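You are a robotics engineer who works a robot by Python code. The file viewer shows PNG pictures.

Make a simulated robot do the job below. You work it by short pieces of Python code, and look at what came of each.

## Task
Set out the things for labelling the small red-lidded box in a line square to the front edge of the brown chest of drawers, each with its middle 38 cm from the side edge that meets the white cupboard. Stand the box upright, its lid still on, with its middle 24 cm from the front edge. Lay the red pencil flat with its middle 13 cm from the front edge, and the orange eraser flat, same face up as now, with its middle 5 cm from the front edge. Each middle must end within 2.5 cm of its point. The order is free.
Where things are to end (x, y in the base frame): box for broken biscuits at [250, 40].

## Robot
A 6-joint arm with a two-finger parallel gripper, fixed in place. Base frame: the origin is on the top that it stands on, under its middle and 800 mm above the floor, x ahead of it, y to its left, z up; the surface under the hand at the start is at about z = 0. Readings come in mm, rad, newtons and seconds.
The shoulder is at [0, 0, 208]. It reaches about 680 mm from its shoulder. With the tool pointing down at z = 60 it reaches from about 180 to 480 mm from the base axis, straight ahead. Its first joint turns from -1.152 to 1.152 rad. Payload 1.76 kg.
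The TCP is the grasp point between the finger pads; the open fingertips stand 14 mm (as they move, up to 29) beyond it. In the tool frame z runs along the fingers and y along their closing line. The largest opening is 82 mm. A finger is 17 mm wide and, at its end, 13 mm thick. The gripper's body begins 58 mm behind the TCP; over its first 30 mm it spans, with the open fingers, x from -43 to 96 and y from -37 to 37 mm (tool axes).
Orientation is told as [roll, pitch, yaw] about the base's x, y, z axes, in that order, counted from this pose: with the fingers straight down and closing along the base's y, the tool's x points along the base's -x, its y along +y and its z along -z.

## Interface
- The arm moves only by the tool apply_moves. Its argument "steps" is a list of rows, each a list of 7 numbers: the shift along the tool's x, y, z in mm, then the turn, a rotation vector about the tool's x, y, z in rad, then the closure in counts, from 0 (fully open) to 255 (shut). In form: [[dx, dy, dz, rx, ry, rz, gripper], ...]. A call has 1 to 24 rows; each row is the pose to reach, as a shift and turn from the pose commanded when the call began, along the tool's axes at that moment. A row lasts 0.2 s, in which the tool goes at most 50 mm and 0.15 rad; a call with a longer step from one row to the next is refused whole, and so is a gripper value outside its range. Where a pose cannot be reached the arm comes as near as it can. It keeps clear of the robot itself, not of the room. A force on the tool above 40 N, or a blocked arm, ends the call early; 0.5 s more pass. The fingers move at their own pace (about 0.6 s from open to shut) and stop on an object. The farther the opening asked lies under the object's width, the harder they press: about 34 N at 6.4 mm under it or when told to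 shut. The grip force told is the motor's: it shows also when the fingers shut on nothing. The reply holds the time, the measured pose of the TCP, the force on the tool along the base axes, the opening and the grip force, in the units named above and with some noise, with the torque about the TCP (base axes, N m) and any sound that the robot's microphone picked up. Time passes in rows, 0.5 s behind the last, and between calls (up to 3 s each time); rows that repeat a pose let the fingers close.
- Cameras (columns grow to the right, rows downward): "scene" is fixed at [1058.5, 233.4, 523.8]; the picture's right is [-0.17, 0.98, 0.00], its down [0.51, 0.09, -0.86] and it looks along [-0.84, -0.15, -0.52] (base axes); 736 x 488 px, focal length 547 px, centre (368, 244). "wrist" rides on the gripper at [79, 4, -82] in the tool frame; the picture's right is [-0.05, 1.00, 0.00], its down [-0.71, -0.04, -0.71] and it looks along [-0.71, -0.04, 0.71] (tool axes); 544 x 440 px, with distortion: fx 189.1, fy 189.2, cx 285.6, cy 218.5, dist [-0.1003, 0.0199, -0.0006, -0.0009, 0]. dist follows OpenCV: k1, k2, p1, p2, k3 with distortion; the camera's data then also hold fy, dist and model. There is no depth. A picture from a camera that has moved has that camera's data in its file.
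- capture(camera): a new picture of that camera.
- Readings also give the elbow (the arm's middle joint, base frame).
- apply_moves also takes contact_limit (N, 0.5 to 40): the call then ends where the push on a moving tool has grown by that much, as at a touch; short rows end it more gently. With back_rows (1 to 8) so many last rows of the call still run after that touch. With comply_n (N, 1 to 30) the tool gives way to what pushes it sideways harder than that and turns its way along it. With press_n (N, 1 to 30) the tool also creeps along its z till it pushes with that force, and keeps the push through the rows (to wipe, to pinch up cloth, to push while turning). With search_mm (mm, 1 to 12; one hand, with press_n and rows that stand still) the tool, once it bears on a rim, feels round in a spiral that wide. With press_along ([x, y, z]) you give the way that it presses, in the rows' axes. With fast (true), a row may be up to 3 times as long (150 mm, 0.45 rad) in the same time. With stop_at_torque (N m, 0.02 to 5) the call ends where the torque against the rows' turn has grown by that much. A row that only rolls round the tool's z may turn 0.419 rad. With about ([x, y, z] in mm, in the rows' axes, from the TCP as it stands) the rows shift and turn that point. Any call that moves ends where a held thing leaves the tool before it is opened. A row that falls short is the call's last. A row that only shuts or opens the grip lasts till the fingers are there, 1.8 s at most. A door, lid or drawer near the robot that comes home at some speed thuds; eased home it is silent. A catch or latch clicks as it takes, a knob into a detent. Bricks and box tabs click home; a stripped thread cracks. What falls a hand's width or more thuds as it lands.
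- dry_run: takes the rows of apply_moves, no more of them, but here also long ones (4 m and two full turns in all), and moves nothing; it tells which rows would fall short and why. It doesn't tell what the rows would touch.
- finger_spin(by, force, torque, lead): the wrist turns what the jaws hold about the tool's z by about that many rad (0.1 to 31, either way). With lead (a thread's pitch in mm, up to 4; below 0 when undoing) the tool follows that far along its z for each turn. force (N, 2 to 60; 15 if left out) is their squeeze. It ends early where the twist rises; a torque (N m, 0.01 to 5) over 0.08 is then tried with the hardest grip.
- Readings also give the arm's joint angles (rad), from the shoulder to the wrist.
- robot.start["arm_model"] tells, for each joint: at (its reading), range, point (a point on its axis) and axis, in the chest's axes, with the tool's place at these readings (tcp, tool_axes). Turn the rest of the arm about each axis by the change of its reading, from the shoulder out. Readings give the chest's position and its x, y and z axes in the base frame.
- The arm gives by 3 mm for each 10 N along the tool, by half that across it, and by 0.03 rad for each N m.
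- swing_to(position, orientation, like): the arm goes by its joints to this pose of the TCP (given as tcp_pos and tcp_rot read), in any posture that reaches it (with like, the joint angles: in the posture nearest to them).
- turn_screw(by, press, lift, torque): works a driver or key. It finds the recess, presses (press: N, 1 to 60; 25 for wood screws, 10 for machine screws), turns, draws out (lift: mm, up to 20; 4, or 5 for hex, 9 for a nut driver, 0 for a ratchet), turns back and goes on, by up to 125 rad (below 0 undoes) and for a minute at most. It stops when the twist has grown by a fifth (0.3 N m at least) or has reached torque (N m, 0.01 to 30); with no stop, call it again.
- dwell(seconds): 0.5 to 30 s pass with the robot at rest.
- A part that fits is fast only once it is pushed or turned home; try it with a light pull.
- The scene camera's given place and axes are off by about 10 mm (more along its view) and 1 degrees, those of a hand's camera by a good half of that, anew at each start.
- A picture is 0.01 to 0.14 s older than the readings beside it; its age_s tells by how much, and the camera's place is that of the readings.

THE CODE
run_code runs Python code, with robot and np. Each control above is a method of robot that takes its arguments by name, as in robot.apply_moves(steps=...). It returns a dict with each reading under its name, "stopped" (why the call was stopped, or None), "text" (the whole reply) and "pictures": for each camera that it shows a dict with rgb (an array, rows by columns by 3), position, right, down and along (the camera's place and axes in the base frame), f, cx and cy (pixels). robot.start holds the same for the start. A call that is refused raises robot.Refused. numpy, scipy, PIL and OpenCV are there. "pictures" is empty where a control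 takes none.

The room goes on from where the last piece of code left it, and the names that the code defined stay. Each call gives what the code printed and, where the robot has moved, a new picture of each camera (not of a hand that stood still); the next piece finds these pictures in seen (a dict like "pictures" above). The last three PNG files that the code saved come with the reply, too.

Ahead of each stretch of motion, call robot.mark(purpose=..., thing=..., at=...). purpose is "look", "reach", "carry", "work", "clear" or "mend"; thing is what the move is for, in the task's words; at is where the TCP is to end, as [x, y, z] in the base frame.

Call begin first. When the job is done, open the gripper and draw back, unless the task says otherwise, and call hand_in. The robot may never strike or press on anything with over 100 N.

Request:
begin()

```text
The code runs in /workdir/runs/start0.
clock: 0.0
tcp_pos: [244.8, 167.6, 273.4]
tcp_rot: [0.0, 0.0, -0.001]
wrist_force: [0.3, 0.4, -1.3]
moment: [0.04, 0.0, -0.02]
width: 81.4
grasp_force: 0.1
joint angles: [-0.604, 0.101, 0.0, 1.435, 0.017, 1.606, 0.585]
elbow: [40.2, 26.7, 434.4]
chest position: [-0.3, 0.7, 207.3]
chest axes: [[1.0, 0.0, 0.0], [0.0, 1.0, 0.0], [0.0, 0.0, 1.0]]
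at 0 s; pictures: scene, wrist
```

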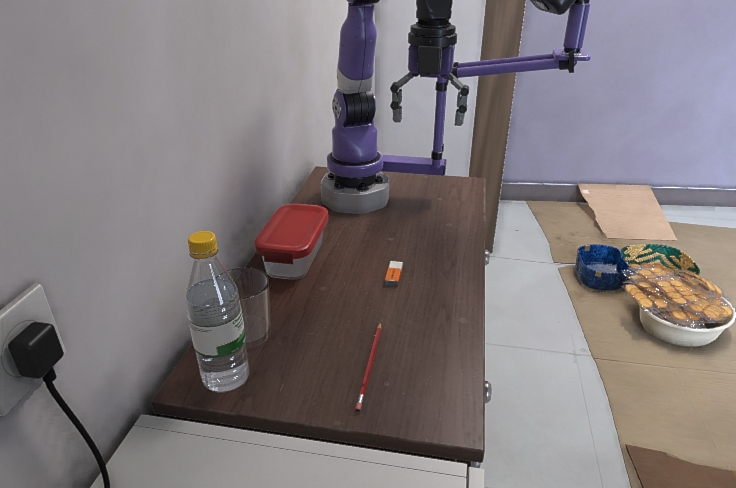

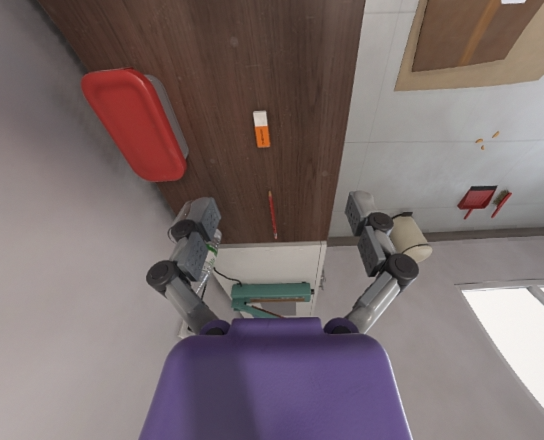

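```python
import cv2, json
from PIL import Image
S=robot.start
print(S.keys())
print(S['arm_model'])
for k,p in S['pictures'].items():
    print(k,{a:b for a,b in p.items() if a!='rgb'})
sc=S['pictures']['scene']; wr=S['pictures']['wrist']
Image.fromarray(sc['rgb']).crop((130,150,520,488)).resize((1560,1352),Image.BICUBIC).save('a.png')
Image.fromarray(wr['rgb']).crop((50,0,400,300)).resize((1400,1200),Image.BICUBIC).save('b.png')
```

```text
dict_keys(['stopped', 'text', 'clock', 'tcp_pos', 'tcp_rot', 'wrist_force', 'moment', 'width', 'grasp_force', 'joint angles', 'elbow', 'chest position', 'chest axes', 'pictures', 'arm_model'])
{'at': [-0.60301, 0.10158, 0.0, 1.43379, 0.01763, 1.60605, 0.58538], 'range': [[-1.11701, 1.11701], [-1.46608, 2.05949], [0.0, 0.0], [0.03491, 2.56563], [-1.46608, 1.46608], [-2.00713, 2.00713], [-3.00197, 3.00197]], 'point': [[0.0, 0.0, -108.0], [0.0, 0.0, 0.0], [5.8, 4.0, 68.8], [39.5, 27.2, 226.7], [201.8, 138.9, 258.5], [244.8, 167.4, 260.3], [244.8, 167.5, 199.3]], 'axis': [[0.0, 0.0, -1.0], [-0.5672, 0.8236, 0.0], [0.0, 0.0, 0.0], [-0.5672, 0.8236, 0.0], [0.0292, 0.0201, -0.9994], [-0.5525, 0.8335, 0.0006], [-0.0001, 0.0007, -1.0]], 'slides': [False, False, False, False, False, False, False], 'tcp': [244.7, 167.6, 65.9], 'tool_axes': [[-1.0, 0.0, 0.0001], [0.0, 1.0, 0.0007], [-0.0001, 0.0007, -1.0]]}
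scene {'position': array([1058.5,  233.4,  523.8]), 'right': array([-0.1733,  0.9849,  0.    ]), 'down': array([ 0.5106,  0.0898, -0.8551]), 'along': array([-0.8422, -0.1482, -0.5184]), 'f': 546.9, 'cx': 368.0, 'cy': 244.0, 'age_s': 0.028}
wrist {'position': array([165.3, 172.5, 355.8]), 'right': array([5.300e-02, 9.986e-01, 9.000e-04]), 'down': array([ 0.7082, -0.0382,  0.705 ]), 'along': array([ 0.7041, -0.0368, -0.7092]), 'f': 189.1, 'cx': 285.6, 'cy': 218.5, 'fy': 189.2, 'dist': array([-0.1003,  0.0199, -0.0006, -0.0009,  0.    ]), 'model': 'radial', 'age_s': 0.042}
at 0 s; pictures: a.png, b.png
```

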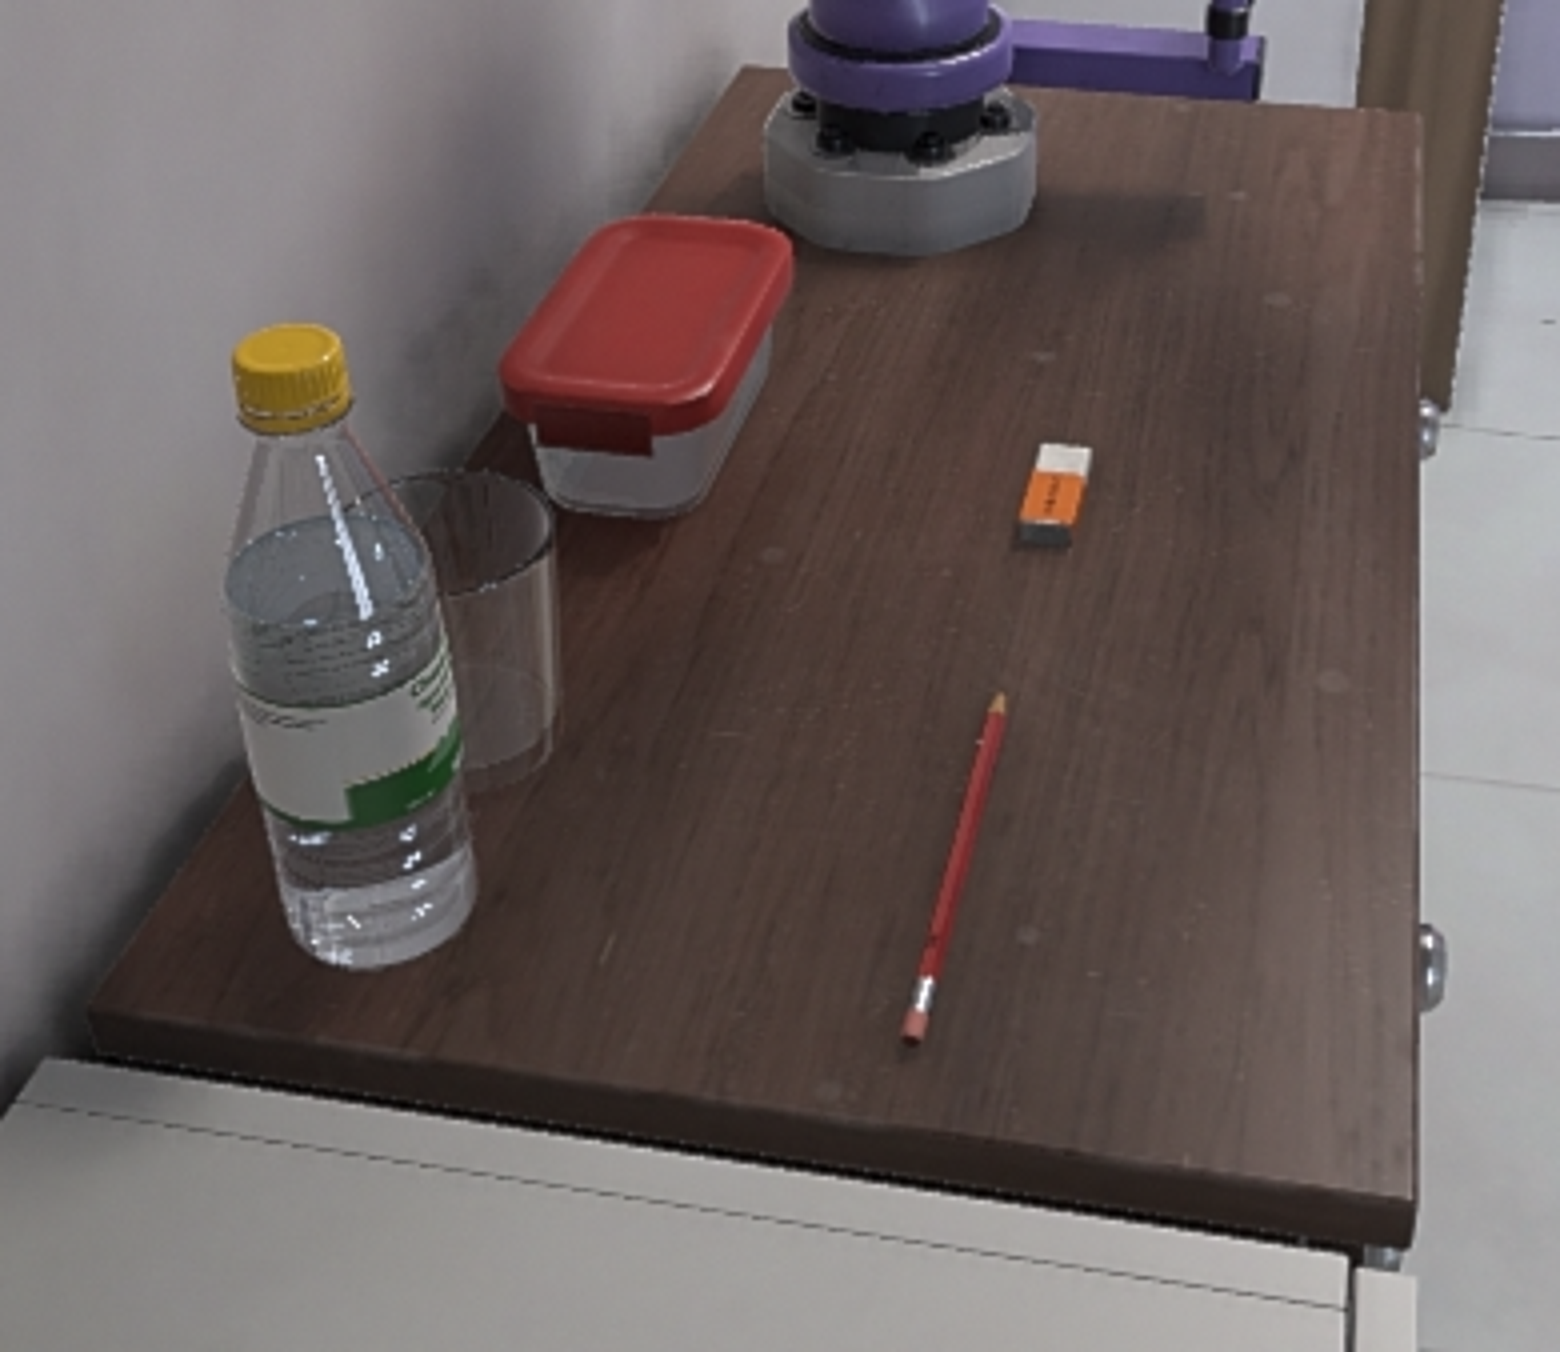

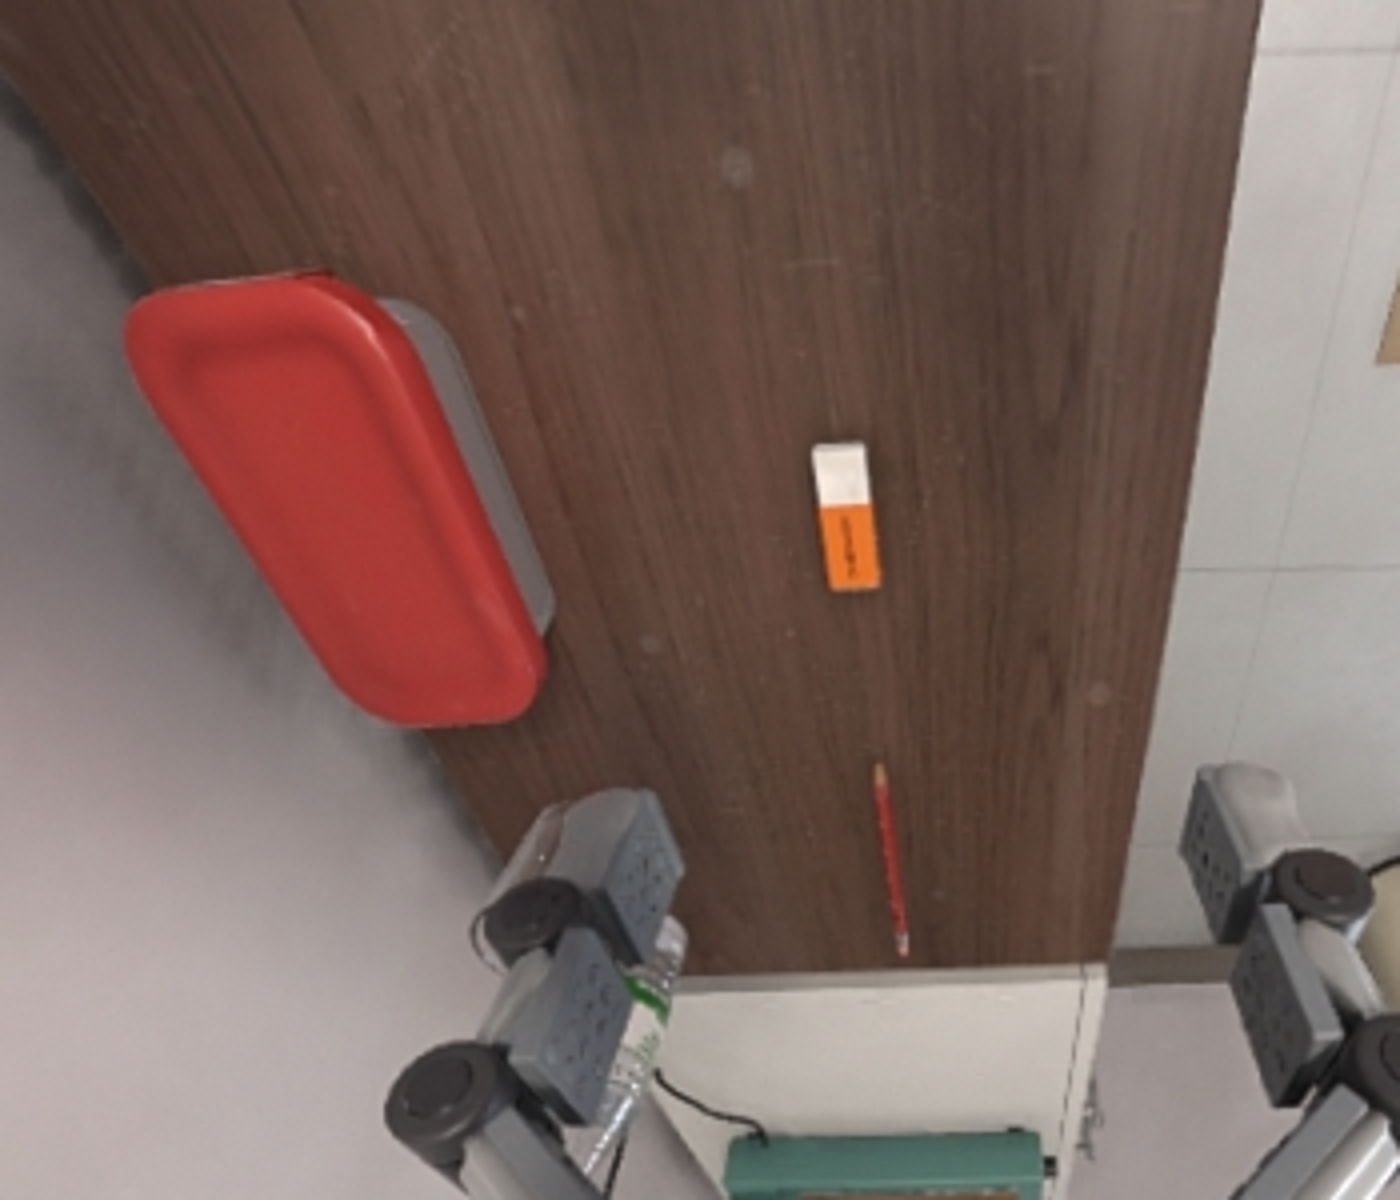

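```python
np.set_printoptions(precision=1,suppress=True)
def ray(p,u,v):
    if 'dist' in p:
        K=np.array([[p['f'],0,p['cx']],[0,p['fy'],p['cy']],[0,0,1]])
        x,y=cv2.undistortPointsIter(np.array([[[u,v]]],float),K,np.array(p['dist']),None,None,(3,100,1e-9))[0,0]
    else: x,y=(u-p['cx'])/p['f'],(v-p['cy'])/p['f']
    d=x*np.array(p['right'])+y*np.array(p['down'])+np.array(p['along'])
    return np.array(p['position']),d/np.linalg.norm(d)
def onz(p,u,v,z=0):
    o,d=ray(p,u,v); return o+d*(z-o[2])/d[2]
def proj(p,X):
    X=np.array(X,float)-p['position']; x,y,z=X@p['right'],X@p['down'],X@p['along']; x=x/z;y=y/z
    if 'dist' in p:
        k1,k2,p1,p2,k3=p['dist']; r=x*x+y*y; s=1+k1*r+k2*r*r
        x,y=x*s+2*p1*x*y+p2*(r+2*x*x),y*s+p1*(r+2*y*y)+2*p2*x*y
    return np.stack([p['cx']+p['f']*x,p['cy']+p.get('fy',p['f'])*y],-1)
def tri(obs):
    A=np.zeros((3,3));b=np.zeros(3);R=[]
    for p,u,v in obs:
        o,d=ray(p,u,v);M=np.eye(3)-np.outer(d,d);A+=M;b+=M@o;R.append((o,M))
    X=np.linalg.solve(A,b);return X,[round(float(np.linalg.norm(M@(X-o))),1) for o,M in R]
A=lambda u,v:(130+(u+.5)/4-.5,150+(v+.5)/4-.5)
B=lambda u,v:(50+(u+.5)/4-.5,(v+.5)/4-.5)
for n,a,z in [('corner fr',(1415,1198),0),('corner back',(90,1008),0),('far front',(1422,112),0),('far back',(742,66),0),('front mid',(1420,700),0),('ptip',(1002,690),3.5),('pend',(911,1042),3.5),('er1',(1041,444),11),('er2',(1092,447),11),('er3',(1074,526),11),('er4',(1020,521),11),('spot',(1043,356),0),('spot2',(772,554),0),('spot3',(1333,681),0)]:
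    print('S',n,onz(sc,*A(*a),z))
for n,a,z in [('corner fr',(1108,962),0),('side',(680,977),0),('front far',(1262,0),0),('front mid',(1183,560),0),('back',(430,740),0),('back',(0,75),0),('ptip',(879,762),3.5),('pend',(904,955),3.5),('er1',(812,445),11),('er2',(864,442),11),('er3',(881,587),11),('er4',(831,590),11),('spot',(736,166),0),('spot2',(651,644),0),('spot3',(1100,692),0)]:
    print('W',n,onz(wr,*B(*a),z))
```

```text
S corner fr [629.5 291.6   0. ]
S corner back [ 629.4 -116.6    0. ]
S far front [-130.6  298.9    0. ]
S far back [-127.6 -104.9    0. ]
S front mid [405.1 294.4   0. ]
S ptip [430.5 141.2   3.5]
S pend [601.3 139.8   3.5]
S er1 [273.3 133.5  11. ]
S er2 [271.8 155.4  11. ]
S er3 [331.6 155.2  11. ]
S er4 [331.9 133.1  11. ]
S spot [181.1 121.7   0. ]
S spot2 [357.   34.8   0. ]
S spot3 [399.5 262.3   0. ]
W corner fr [617.1 272.8   0. ]
W side [618.6 -56.6   0. ]
W front far [121.8 279.7   0. ]
W front mid [312.4 279.6   0. ]
W back [ 390.7 -140.6    0. ]
W back [ 117.3 -146.6    0. ]
W ptip [421.6 122.    3.5]
W pend [595.7 120.6   3.5]
W er1 [250.4 112.9  11. ]
W er2 [250.7 134.9  11. ]
W er3 [314.8 135.2  11. ]
W er4 [314.8 111.4  11. ]
W spot [155.8  98.7   0. ]
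W spot2 [341.8  11.7   0. ]
W spot3 [383.9 245.5   0. ]
at 0 s; pictures: none, as the robot has not moved
```

```python
from PIL import ImageDraw
def crop(p,box,s,name,pts=[],gam=1.0):
    im=(255*(p['rgb']/255.)**gam).astype(np.uint8)
    im=Image.fromarray(im).crop(box).resize(((box[2]-box[0])*s,(box[3]-box[1])*s),Image.BICUBIC)
    d=ImageDraw.Draw(im)
    for X in pts:
        u,v=proj(p,X);u=(u-box[0]+.5)*s-.5;v=(v-box[1]+.5)*s-.5
        d.ellipse((u-2,v-2,u+2,v+2),fill=(0,255,0))
    im.save(name)
    return lambda u,v:(box[0]+(u+.5)/s-.5,box[1]+(v+.5)/s-.5)
T=np.array(S['tcp_pos'])
fp=[T+[dx,dy,dz] for dx in(-8.5,8.5) for dy in(-40.7,40.7) for dz in (0,-14)]+[T+[0,0,z] for z in range(0,200,20)]
bp=[[0,0,z] for z in range(0,220,20)]+[[65*np.cos(a),65*np.sin(a),0] for a in np.linspace(0,6.28,30)]
c1=crop(sc,(310,0,490,220),6,'a.png',fp+bp)
c2=crop(wr,(135,170,435,350),5,'b.png',fp[:9])
c3=crop(sc,(245,195,340,290),12,'c.png',gam=.7)
```

```text
at 0 s; pictures: a.png, b.png, c.png
```

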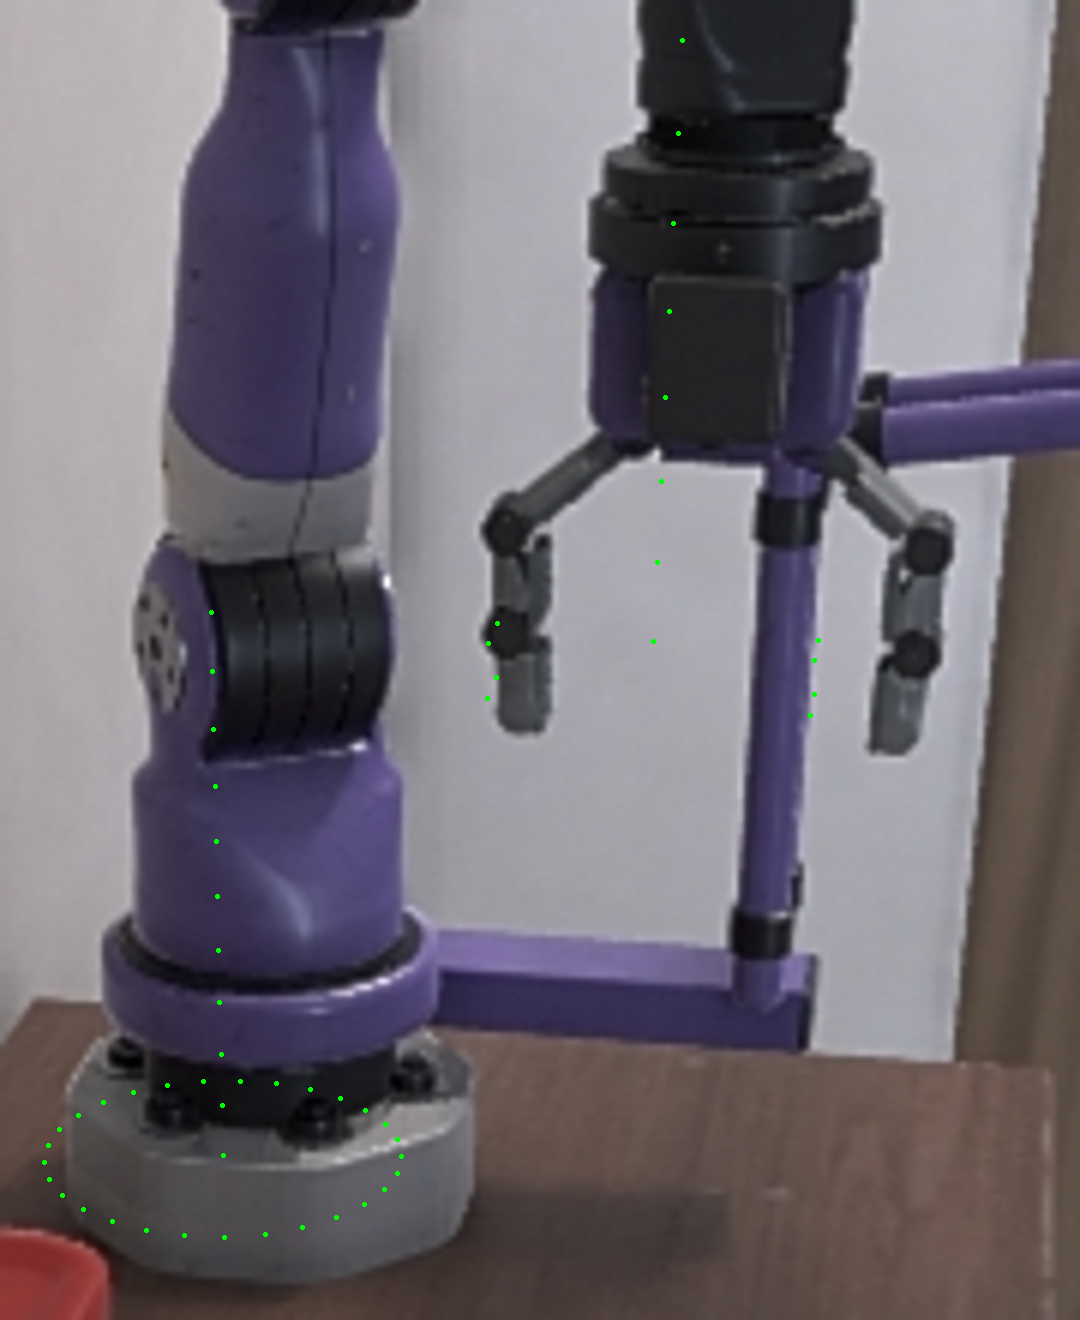

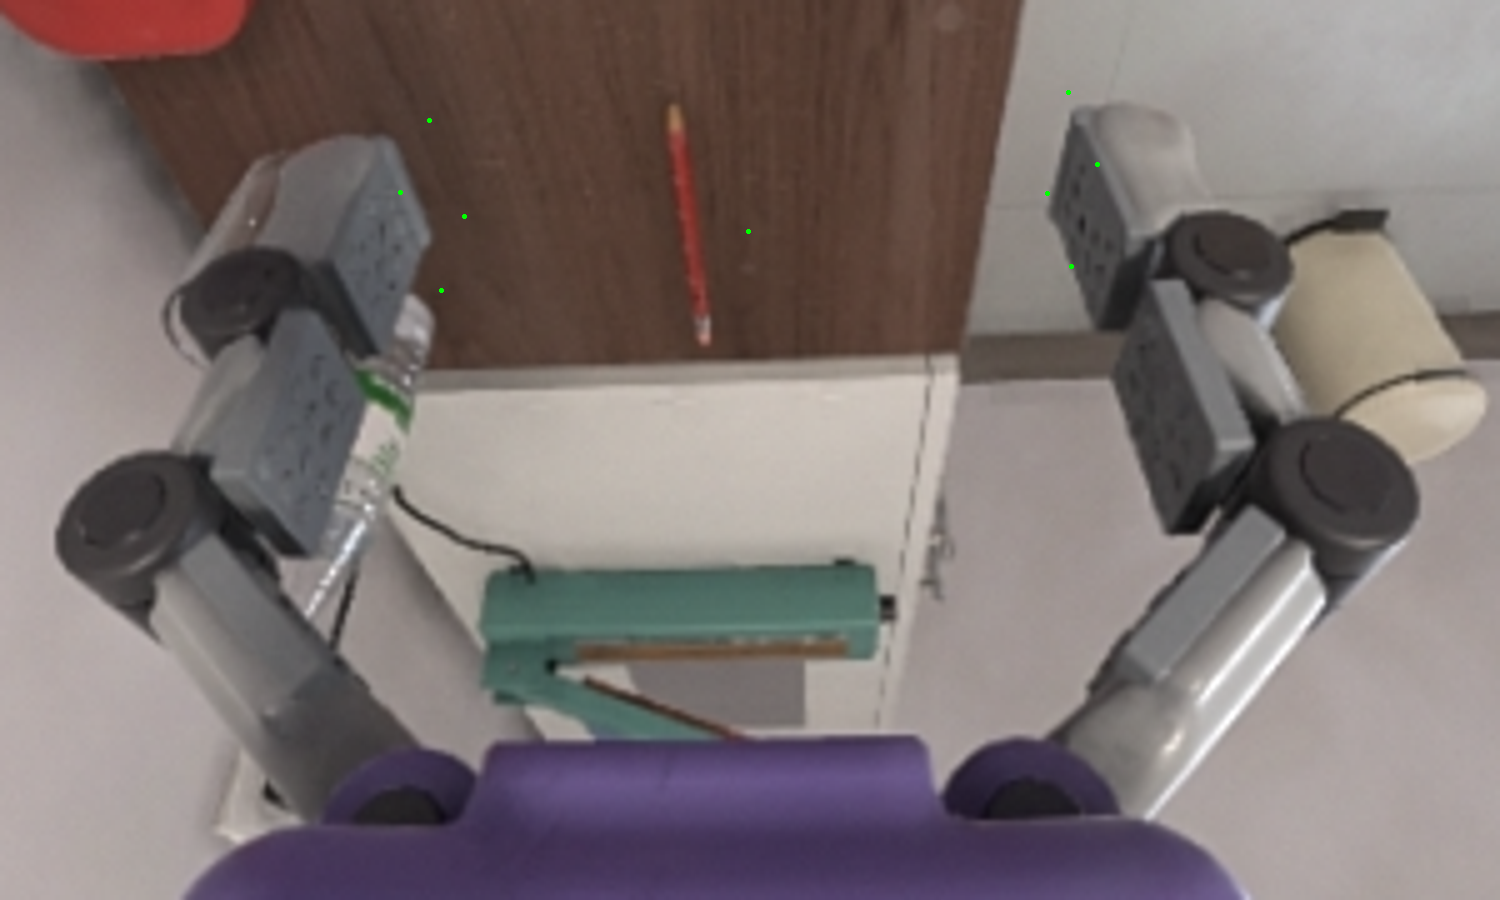

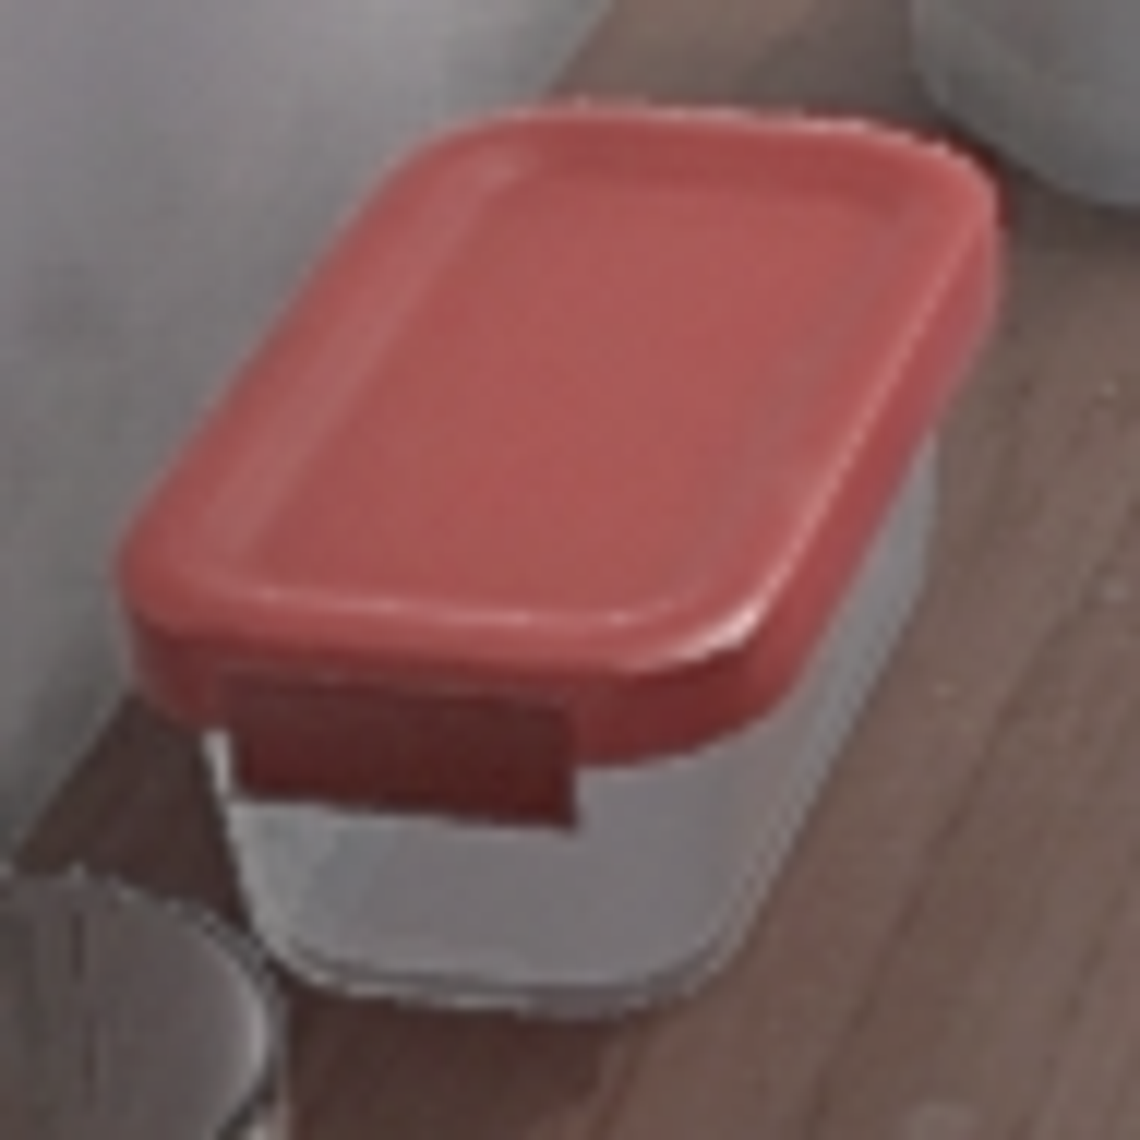

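```python
from scipy.optimize import least_squares
from scipy.spatial.transform import Rotation as Ro
R0=np.diag([-1.,1,-1])
def Rt(rpy): return Ro.from_euler('xyz',rpy).as_matrix()@R0
Rs=Rt(S['tcp_rot'])
Cw=Rs.T@np.array([wr['right'],wr['down'],wr['along']]).T   # cam axes in tool
def adj(p,q):
    M=np.array([p['right'],p['down'],p['along']]).T
    M2=M@Ro.from_rotvec(q[3:6]).as_matrix()
    o=dict(p);o['position']=np.array(p['position'])+M@q[:3];o['right'],o['down'],o['along']=M2.T
    return o
shared=[((1415,1198),(1108,962),0,2.),((1002,690),(879,762),3.5,.5),((911,1042),(904,955),3.5,.7),((1041,444),(812,445),None,.5),((1092,447),(864,442),None,.5),((1074,526),(881,587),None,.5),((1020,521),(831,590),None,.5),((1043,356),(736,166),0,.5),((772,554),(651,644),0,.5),((1333,681),(1100,692),0,.5)]
def res(q):
    s=adj(sc,q[:6]);w=adj(wr,q[6:12]);he=q[12];ft=q[13];th=q[14];r=[]
    r+=list(q[:3]/[7,7,12])+list(q[3:6]/.012)+list(q[6:9]/[4,4,6])+list(q[9:12]/.008)+[(he-11)/3,(ft-14)/1,th/.02]
    for i,(a,b,z,sg) in enumerate(shared):
        X=[q[15+2*i],q[16+2*i],he if z is None else z]
        r+=list((proj(s,X)-A(*a))/.5)+list((proj(w,X)-B(*b))/sg)
    # fingers
    for X,uv in [(T+[8.5,-40.7,-ft],(549,733)),(T+[8.5,40.7,-ft],(868,752))]: r+=list((proj(s,X)-c1(*uv))/.8)
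    for X,u in [([0,0,95],270),([0,0,150],267),([0,0,30],270),(T+[0,0,110],736)]: r.append((proj(s,X)[0]-c1(u,0)[0])/.6)
    for X,uv in [(T+[-8.5,-40.7,-ft],(388,139)),(T+[8.5,-40.7,-ft],(430,238)),(T+[-8.5,40.7,-ft],(1074,110)),(T+[8.5,40.7,-ft],(1049,211))]: r+=list((proj(w,X)-c2(*uv))/1.2)
    ex=np.array([np.cos(th),np.sin(th),0]);ey=np.array([-np.sin(th),np.cos(th),0]);P=np.array([250,40,0])
    for a in[(1415,1198),(1422,112),(1420,700)]: r.append(((onz(s,*A(*a))-P)@ey-240)/2)
    for a in[(1415,1198),(90,1008)]: r.append(((onz(s,*A(*a))-P)@ex-380)/2)
    for a in[(1262,0),(1183,560),(1108,962)]: r.append(((onz(w,*B(*a))-P)@ey-240)/2)
    for a in[(680,977),(1108,962)]: r.append(((onz(w,*B(*a))-P)@ex-380)/4)
    return np.array(r)
q0=np.r_[np.zeros(12),11,14,0,np.concatenate([onz(sc,*A(*a[0]))[:2] for a in shared])]
f=least_squares(res,q0,x_scale='jac');Q=f.x
print(f.cost,Q[:3],np.degrees(Q[3:6]),Q[6:9],np.degrees(Q[9:12]),Q[12:14],np.degrees(Q[14]));print(Q[15:].reshape(-1,2));print(f.fun)
s0=adj(sc,Q[:6]);w0=adj(wr,Q[6:12])
print(onz(s0,*A(90,1008)),onz(s0,*A(742,66)),onz(w0,*B(430,740)),onz(w0,*B(0,75)))
c4=crop(wr,(70,55,205,195),9,'a.png',gam=.8)
```

```text
15.147647604022827 [-9.6  5.4 -8.7] [ 0.8 -0.4 -0.2] [ 1.5 -4.5  6.8] [-1.   0.3 -0. ] [ 9.9 13.2] -0.1297152862224912
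[[628.6 279.6]
 [425.6 125.7]
 [600.6 125.7]
 [257.5 116.1]
 [257.3 138.2]
 [320.6 138.7]
 [320.7 115.6]
 [164.3 102.8]
 [348.3  16.5]
 [390.6 248.4]]
[-1.4  0.8 -0.7  1.2 -0.6 -0.2  0.4 -1.1  1.1 -2.2  0.7 -0.  -0.4 -0.8
 -0.1 -0.  -0.   0.3  0.3  0.1  1.  -0.4 -1.1 -0.1  0.2  0.3 -0.9  0.7
 -0.8 -0.5  0.5  0.  -0.  -0.   0.  -0.   0.4 -0.  -0.3 -0.4  0.2  0.4
 -0.3 -0.  -0.   0.  -0.   0.5 -0.1 -0.5  0.4 -0.  -1.   0.2  1.1 -0.4
 -0.1 -0.2 -0.3 -0.1  0.1  0.6  0.2  0.4 -0.4  0.2 -0.4 -0.2 -0.3 -0.1
  0.2  0.2  0.8  0.7 -1.   0.3 -0.5  0.6 -1.  -0.7 -1.3]
[ 630.2 -134.2    0. ] [-162.9 -135.3    0. ] [ 397.  -133.2    0. ] [ 127.8 -135.8    0. ]
at 0 s; pictures: a.png
```

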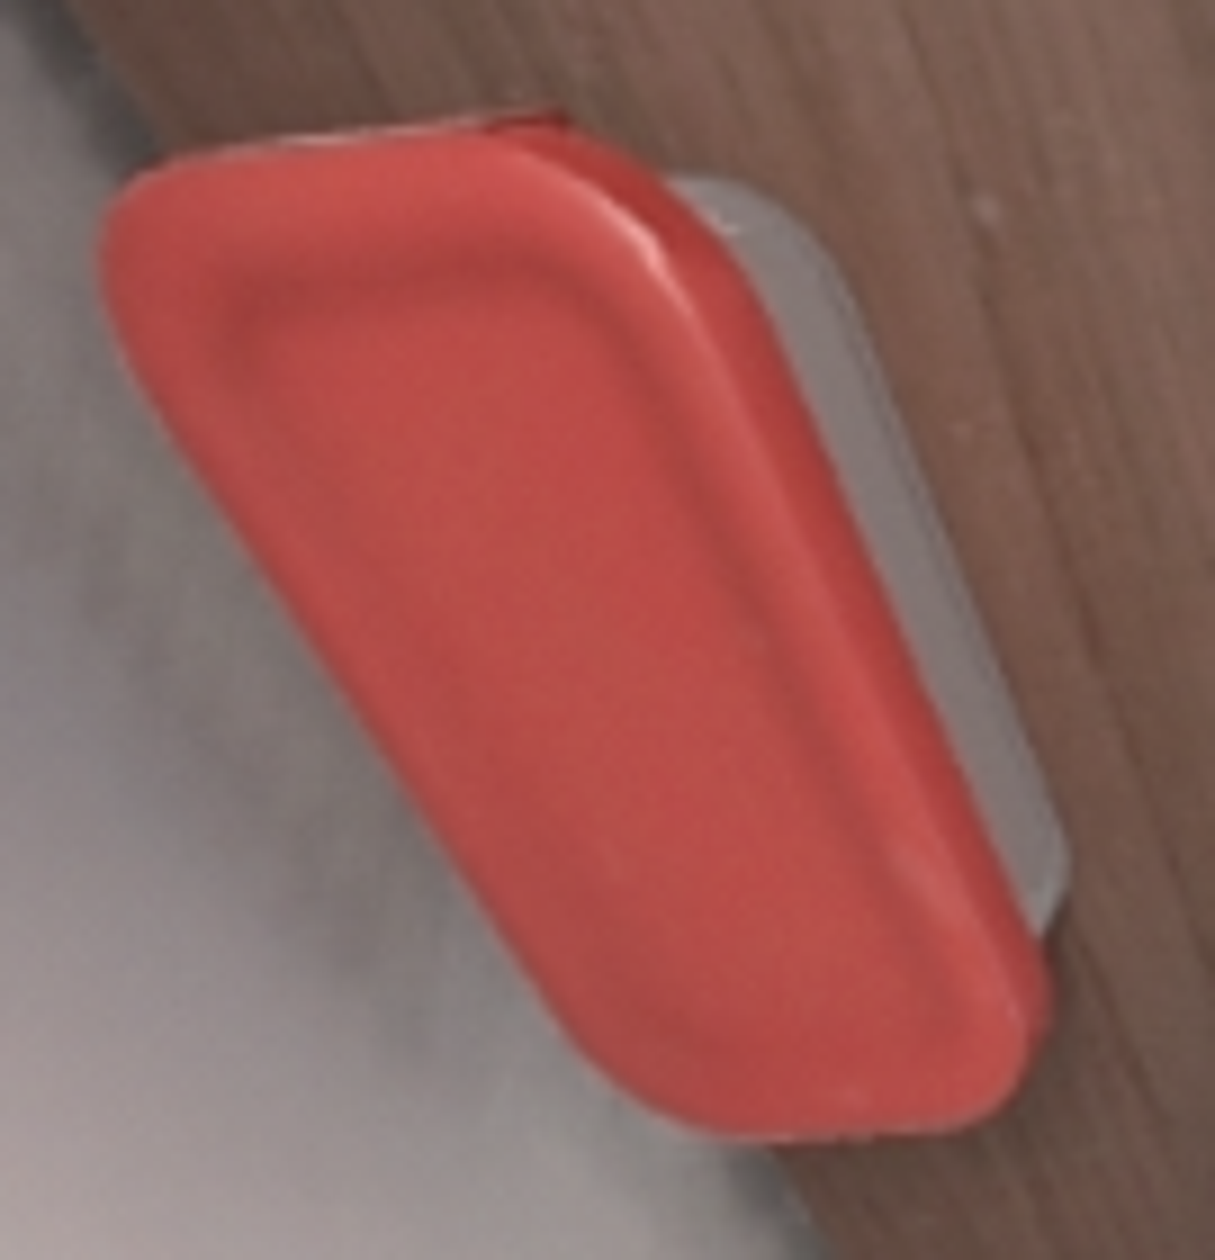

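```python
tops=[(120,570),(160,500),(250,385),(340,245),(420,150),(520,103),(700,105),(880,122),(980,175),(985,235),(900,390),(810,550),(745,635),(640,668),(400,657),(220,640),(150,615)]
topw=[(100,250),(140,380),(300,635),(450,870),(590,1070),(720,1138),(900,1135),(1000,1100),(1030,1030),(940,830),(780,510),(660,265),(560,170),(440,135),(250,150),(140,185)]
def sdf(P,cx,cy,a,L,W,r):
    d=P[:,:2]-[cx,cy];c,s=np.cos(a),np.sin(a);d=np.abs(np.c_[d@[c,s],d@[-s,c]])-[L/2-r,W/2-r]
    return np.linalg.norm(np.maximum(d,0),axis=1)+np.minimum(d.max(1),0)-r
def rb(q):
    P=np.array([onz(s0,*c3(*a),q[6]) for a in tops]+[onz(w0,*c4(*a),q[6]) for a in topw]);return sdf(P,*q[:6])
g=least_squares(rb,[260,-60,0,160,90,20,60]);print(g.x,np.degrees(g.x[2]),g.fun)
for a in [(270,950),(340,1000),(560,1020),(690,995),(760,900),(920,600)]: print(onz(s0,*c3(*a)))
for a in [(730,178),(830,260),(950,560),(1070,850)]: print(onz(w0,*c4(*a)))
print('glass',[onz(s0,*A(*a)) for a in [(555,740),(470,795)]],'bottle',[onz(s0,*A(*a)) for a in [(478,890),(370,968),(285,915)]])
print('wall',[onz(s0,*A(*a),-25) for a in [(50,1060),(0,1115)]])
c5=crop(sc,(0,240,300,488),4,'a.png',gam=.7)
```

```text
[262.3 -56.5   0.  169.7  95.   28.8  66.7] 0.1776198618677287 [ 1.1 -0.4 -1.5  0.  -0.8  2.   1.4  0.7 -1.4  0.3  0.  -0.6  0.7  0.4
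 -0.3  0.5  1.4 -1.1 -1.5  0.3  1.4  0.9 -1.4 -0.8 -1.3  1.8  1.5 -1.2
 -0.7  0.1 -0.5  0.2 -1.3]
[323.4 -89.6   0. ]
[334.  -75.4   0. ]
[333.2 -43.    0. ]
[323.8 -26.6   0. ]
[298.  -23.6   0. ]
[209.9 -22.5   0. ]
[191.8 -36.1   0. ]
[205.7 -24.1   0. ]
[257.8 -23.8   0. ]
[319.2 -23.    0. ]
glass [array([478.5, -32.8,   0. ]), array([512.8, -52.6,   0. ])] bottle [array([557.8, -32.3,   0. ]), array([598.1, -53.7,   0. ]), array([580.6, -91.3,   0. ])]
wall [array([ 632.1, -152.6,  -25. ]), array([ 655.5, -156.2,  -25. ])]
at 0 s; pictures: a.png
```

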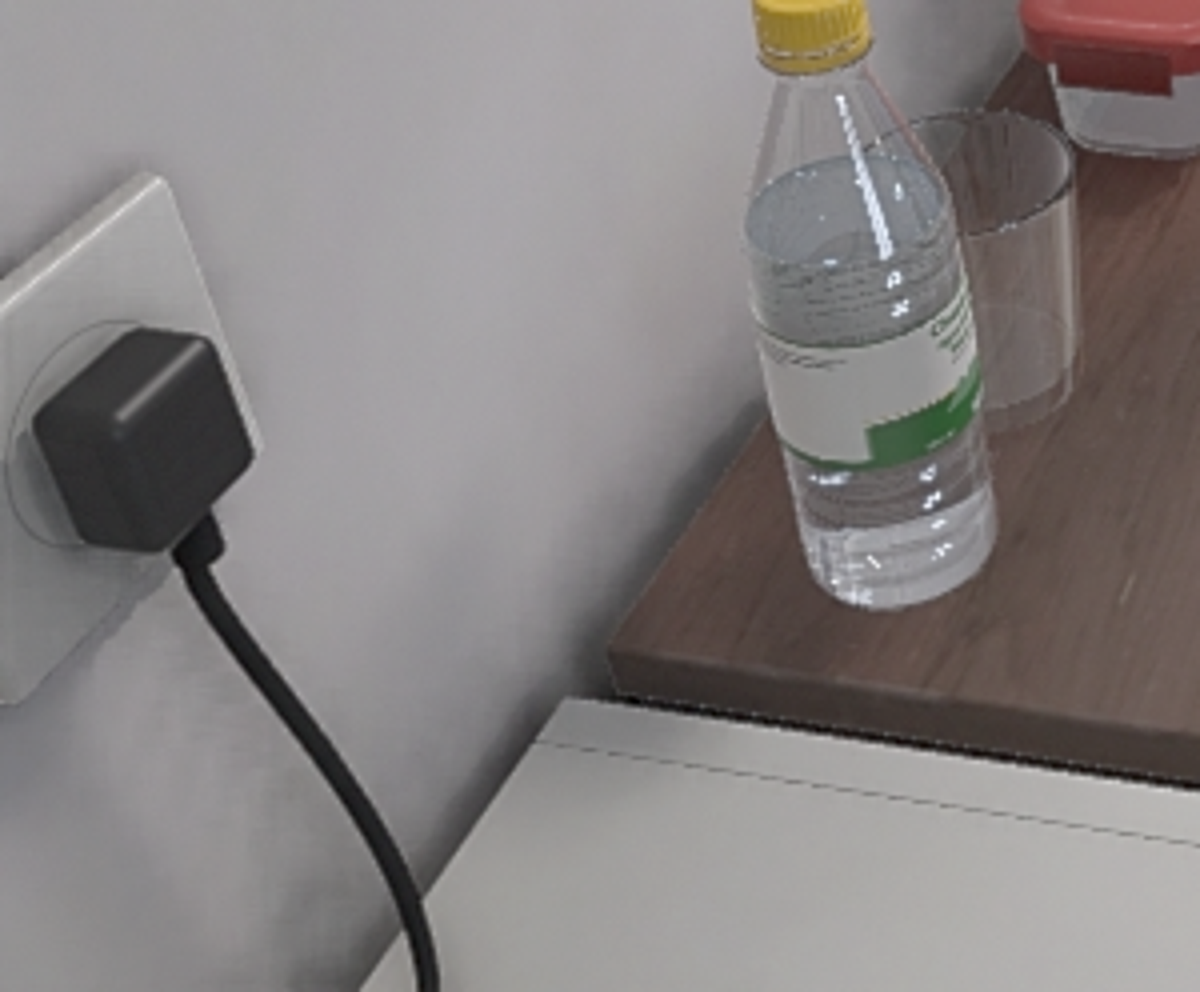

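```python
AM=S['arm_model'];CH=np.array([0,0,207.6])
def fk(q):
    R=np.eye(3);t=np.zeros(3);pts=[]
    for i in range(7):
        a=np.array(AM['axis'][i]);p=np.array(AM['point'][i]);pts.append(R@p+t+CH)
        if np.linalg.norm(a)==0: continue
        r=Ro.from_rotvec(a/np.linalg.norm(a)*(q[i]-AM['at'][i])).as_matrix()
        t=t+R@(p-r@p);R=R@r
    return R@np.array(AM['tcp'])+t+CH,R@np.array(AM['tool_axes']).T,pts
idx=[0,1,3,4,5,6];rg=np.array(AM['range'])[idx]
def ik(P,R,q0):
    def e(x):
        q=np.zeros(7);q[idx]=x;p,r,_=fk(q);return np.r_[p-P,200*Ro.from_matrix(r@R.T).as_rotvec()]
    s=least_squares(e,np.clip(np.array(q0)[idx],rg[:,0]+1e-4,rg[:,1]-1e-4),bounds=(rg[:,0],rg[:,1]));q=np.zeros(7);q[idx]=s.x;return q,np.linalg.norm(s.fun)
cmdP=np.array(S['tcp_pos'],float);cmdR=Rt([0,0,0])
def row(P,R,g): return [*map(float,cmdR.T@(np.array(P)-cmdP)),*map(float,Ro.from_matrix(cmdR.T@R).as_rotvec()),float(g)]
def Rpush(a): return Ro.from_euler('x',-np.radians(a)).as_matrix()@Rt([0,0,-np.pi/2])
print(np.round(Rpush(20),2).tolist())
tests=[('er',[289,127,31],Rt([0,0,0])),('er2',[250,230,31],Rt([0,0,0]))]
for a in (0,10,15,20,25):
    R=Rt([0,-np.radians(a),0]);tests+=[(f'pen{a}',np.array([513,126,3.5])-25*R[:,2],R),(f'penup{a}',np.array([505,126,50])-25*R[:,2],R),(f'penput{a}',np.array([250,150,3.5])-25*R[:,2],R)]
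for a in (15,20):
    R=Rpush(a);tests+=[(f'boxup{a}',np.array([262,-120,95])-24*R[:,2],R),(f'box{a}',np.array([262,-123,52])-24*R[:,2],R),(f'boxend{a}',np.array([250,-21,52])-24*R[:,2],R)]
for n,P,R in tests:
    q,e=ik(np.array(P,float),R,AM['at']);print(n,np.array(P),np.round(q,2).tolist(),round(e,1),'elbow',fk(q)[2][3],'j5',fk(q)[2][4])
for n in ('pen15','pen20','box20'):
    _,P,R=[t for t in tests if t[0]==n][0];print(n,robot.dry_run(steps=[row(P,R,0)])['text'])
```

```text
[[-0.0, 1.0, 0.0], [0.94, 0.0, -0.34], [-0.34, -0.0, -0.94]]
er [289 127  31] [-0.41, 0.5, 0.0, 1.92, -0.0, 0.72, 0.41] 0.0 elbow [121.8  53.5 397.3] j5 [258.  113.3 264.3]
er2 [250 230  31] [-0.74, 0.58, 0.0, 1.78, -0.0, 0.78, 0.74] 0.0 elbow [108.5  99.8 386.4] j5 [223.5 205.5 262.3]
pen0 [513.  126.   28.5] [-0.24, 1.44, 0.0, 0.21, 0.0, 1.39, 0.24] 32.9 elbow [224.9  55.3 214. ] j5 [418.5 102.8 224.7]
penup0 [505. 126.  75.] [-0.24, 1.34, 0.0, 0.21, 0.0, 1.49, 0.24] 29.9 elbow [223.2  55.7 235.5] j5 [414.8 103.5 264.7]
penput0 [250.  150.   28.5] [-0.54, 0.44, 0.0, 2.05, -0.0, 0.65, 0.54] 0.0 elbow [102.9  61.7 405.9] j5 [223.1 133.8 263.9]
pen10 [508.7 126.   28.1] [-0.27, 1.43, 0.0, 0.22, 0.16, 1.29, 0.12] 6.9 elbow [222.9  62.8 214.9] j5 [414.9 116.8 222.9]
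penup10 [500.7 126.   74.6] [-0.29, 1.32, 0.0, 0.26, 0.23, 1.38, 0.05] 4.4 elbow [219.8  64.8 241.9] j5 [409.9 120.7 265.5]
penput10 [245.7 150.   28.1] [-0.64, 0.35, 0.0, 2.21, 0.11, 0.43, 0.58] 0.0 elbow [ 82.7  61.4 415.2] j5 [186.1 138.  262.6]
pen15 [506.5 126.   27.6] [-0.29, 1.25, 0.0, 0.59, 0.15, 1.05, 0.15] 0.0 elbow [217.3  63.7 256.9] j5 [406.9 119.3 228.9]
penup15 [498.5 126.   74.1] [-0.29, 1.1, 0.0, 0.68, 0.17, 1.11, 0.13] 0.0 elbow [207.7  62.5 289.2] j5 [398.1 119.8 272.5]
penput15 [243.5 150.   27.6] [-0.7, 0.33, 0.0, 2.29, 0.18, 0.32, 0.62] 0.0 elbow [ 74.8  62.6 417.8] j5 [167.8 140.4 259.3]
pen20 [504.4 126.   27. ] [-0.3, 1.11, 0.0, 0.87, 0.15, 0.82, 0.17] 0.0 elbow [208.1  63.6 287.1] j5 [391.1 119.5 230.2]
penup20 [496.4 126.   73.5] [-0.3, 0.98, 0.0, 0.93, 0.16, 0.89, 0.16] 0.0 elbow [195.6  61.3 315.7] j5 [381.7 119.6 273.2]
penput20 [241.4 150.   27. ] [-0.76, 0.31, 0.0, 2.35, 0.24, 0.21, 0.68] 0.0 elbow [ 68.5  65.4 419.1] j5 [149.9 143.2 254.3]
pen25 [502.4 126.   26.2] [-0.31, 1.03, 0.0, 1.06, 0.16, 0.63, 0.19] 0.0 elbow [200.4  64.2 304.7] j5 [375.7 120.3 227.7]
penup25 [494.4 126.   72.7] [-0.32, 0.9, 0.0, 1.11, 0.17, 0.71, 0.18] 0.0 elbow [185.5  60.9 332.3] j5 [365.8 120.1 270.5]
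penput25 [239.4 150.   26.2] [-0.84, 0.32, 0.0, 2.41, 0.32, 0.1, 0.75] 0.0 elbow [ 63.8  70.7 418.9] j5 [132.2 146.3 247.3]
boxup15 [ 262.  -113.8  118.2] [0.16, 0.14, 0.0, 2.07, 0.4, 0.85, 1.1] 0.0 elbow [ 55.9  -9.2 432.3] j5 [227.5 -37.6 334.3]
box15 [ 262.  -116.8   75.2] [0.19, 0.25, 0.0, 2.13, 0.33, 0.68, 1.16] 0.0 elbow [ 80.1 -15.1 424.5] j5 [232.  -43.7 298.3]
boxend15 [250.  -14.8  75.2] [-0.21, 0.19, 0.0, 2.21, 0.36, 0.76, 1.54] 0.0 elbow [ 66.6  14.4 429.1] j5 [214.5  46.2 298.9]
boxup20 [ 262.  -111.8  117.6] [0.08, 0.15, 0.0, 2.09, 0.51, 0.8, 1.1] 0.0 elbow [ 58.6  -4.5 431.7] j5 [228.8 -17.4 328.2]
box20 [ 262.  -114.8   74.6] [0.1, 0.26, 0.0, 2.15, 0.44, 0.64, 1.19] 0.0 elbow [ 83.7  -8.4 423.5] j5 [233.2 -23.5 292.2]
boxend20 [250.  -12.8  74.6] [-0.3, 0.23, 0.0, 2.2, 0.47, 0.76, 1.56] 0.0 elbow [ 73.2  22.8 426.3] j5 [214.4  66.9 292.2]
pen15 every row is in reach
pen20 every row is in reach
box20 would fall short: row 1 (row 1: the arm can't take that pose from this posture; short by 340.0 mm and 1.571 rad; another posture of the arm reaches the last pose)
at 0 s; pictures: scene, wrist
```

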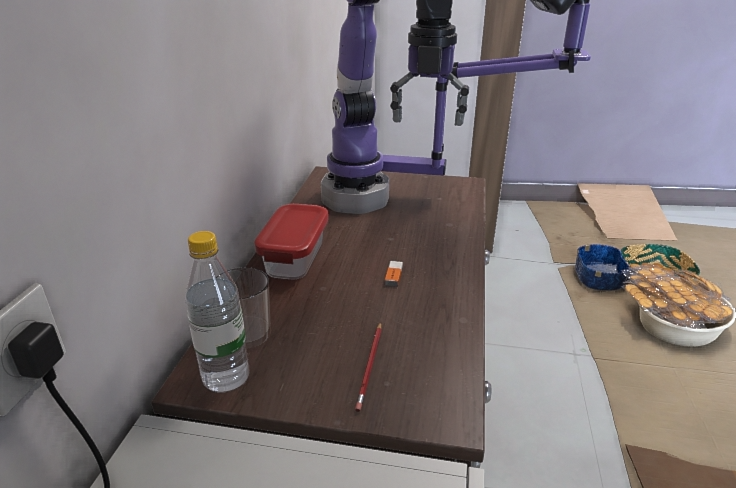

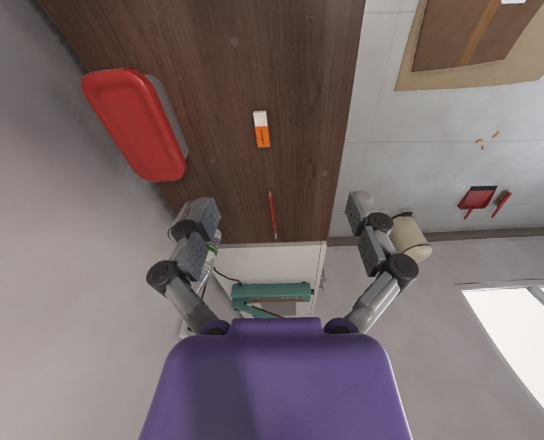

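```python
from scipy.spatial.transform import Slerp
from math import comb
def ease(t): return t*t*(3-2*t)
def bez(C,s):
    C=np.array(C,float);n=len(C)-1;return sum(comb(n,i)*s**i*(1-s)**(n-i)*C[i] for i in range(n+1))
def seg(C,Ra,Rb,n,g,r0=0,r1=1):
    sl=Slerp([0,1],Ro.from_matrix([Ra,Rb]));out=[]
    for i in range(1,n+1):
        s=ease(i/n);out.append((bez(C,s),sl(np.clip((s-r0)/(r1-r0),0,1)).as_matrix(),g))
    return out
def check(path):
    P,R=cmdP,cmdR;m=a=0
    for p,r,g in path:
        m=max(m,np.linalg.norm(p-P));a=max(a,Ro.from_matrix(R.T@r).magnitude());P,R=p,r
    print(len(path),'rows; max step',round(m,1),round(a,3))
    return robot.dry_run(steps=[row(*x) for x in path])['text']
def go(path,**k):
    global cmdP,cmdR,last
    last=robot.apply_moves(steps=[row(*x) for x in path],**k)
    if last['stopped']: cmdP=np.array(last['tcp_pos'],float);cmdR=Rt(last['tcp_rot'])
    else: cmdP,cmdR=np.array(path[-1][0],float),path[-1][1]
    print(last['text']);return last
G=lambda w:round(255*(1-w/82))
RD=Rt([0,0,0])
robot.mark(purpose='reach',thing='orange eraser',at=[289,127,31])
go(seg([cmdP,[289,127,170],[289,127,72]],cmdR,RD,9,G(48)))
```

```text
clock: 2.2
tcp_pos: [289.3, 126.3, 72.5]
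tcp_rot: [0.0, 0.002, -0.001]
wrist_force: [-0.1, -0.8, -0.3]
moment: [0.0, 0.02, -0.01]
width: 47.6
grasp_force: 0.1
joint angles: [-0.412, 0.391, 0.0, 1.894, -0.002, 0.857, 0.414]
elbow: [101.1, 42.7, 412.8]
joints allow a turn about the tool's z of: [2.443, -3.316]
chest position: [-0.3, 0.7, 207.3]
chest axes: [[1.0, 0.0, 0.0], [0.0, 1.0, 0.0], [0.0, 0.0, 1.0]]
at 2 s; pictures: scene, wrist
```

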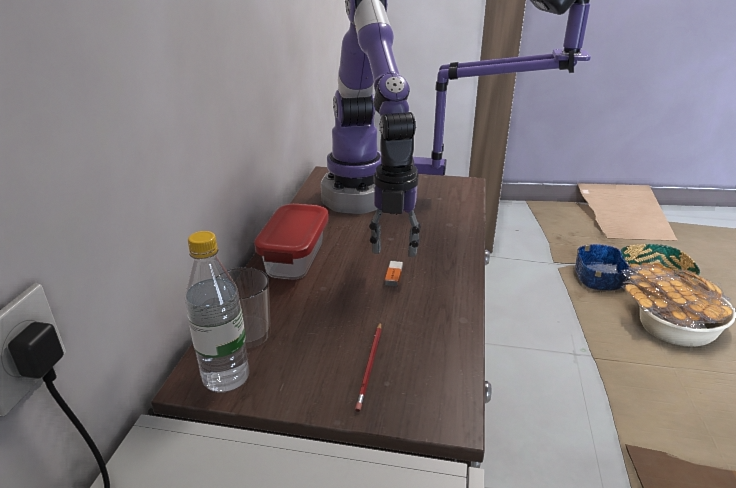

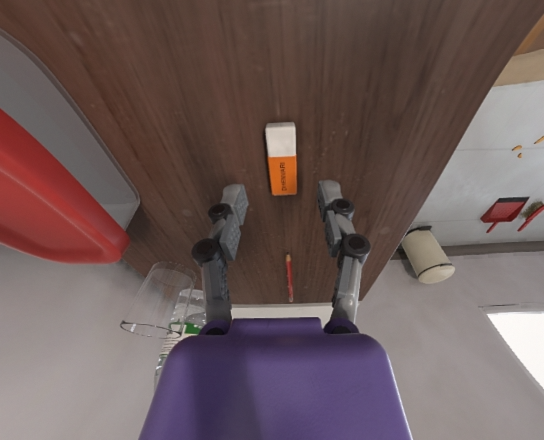

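```python
def cams(): return adj(seen['scene'],Q[:6]),adj(seen['wrist'],Q[6:12])
s1,w1=cams();T1=np.array(last['tcp_pos']);raw1=dict(seen)
ep=[[x,y,9.9] for x,y in Q[15:].reshape(-1,2)[3:7]]+[[425.6,125.7,3.5],[600.6,125.7,3.5]]
tp=[T1+[dx,dy,-25.5] for dx in(-8.5,8.5) for dy in(-23.8,23.8)]
d1=crop(s1,(355,200,435,300),12,'a.png',ep+tp,.8)
d2=crop(w1,(190,110,380,320),6,'b.png',ep+tp,.8)
```

```text
at 2 s; pictures: a.png, b.png
```

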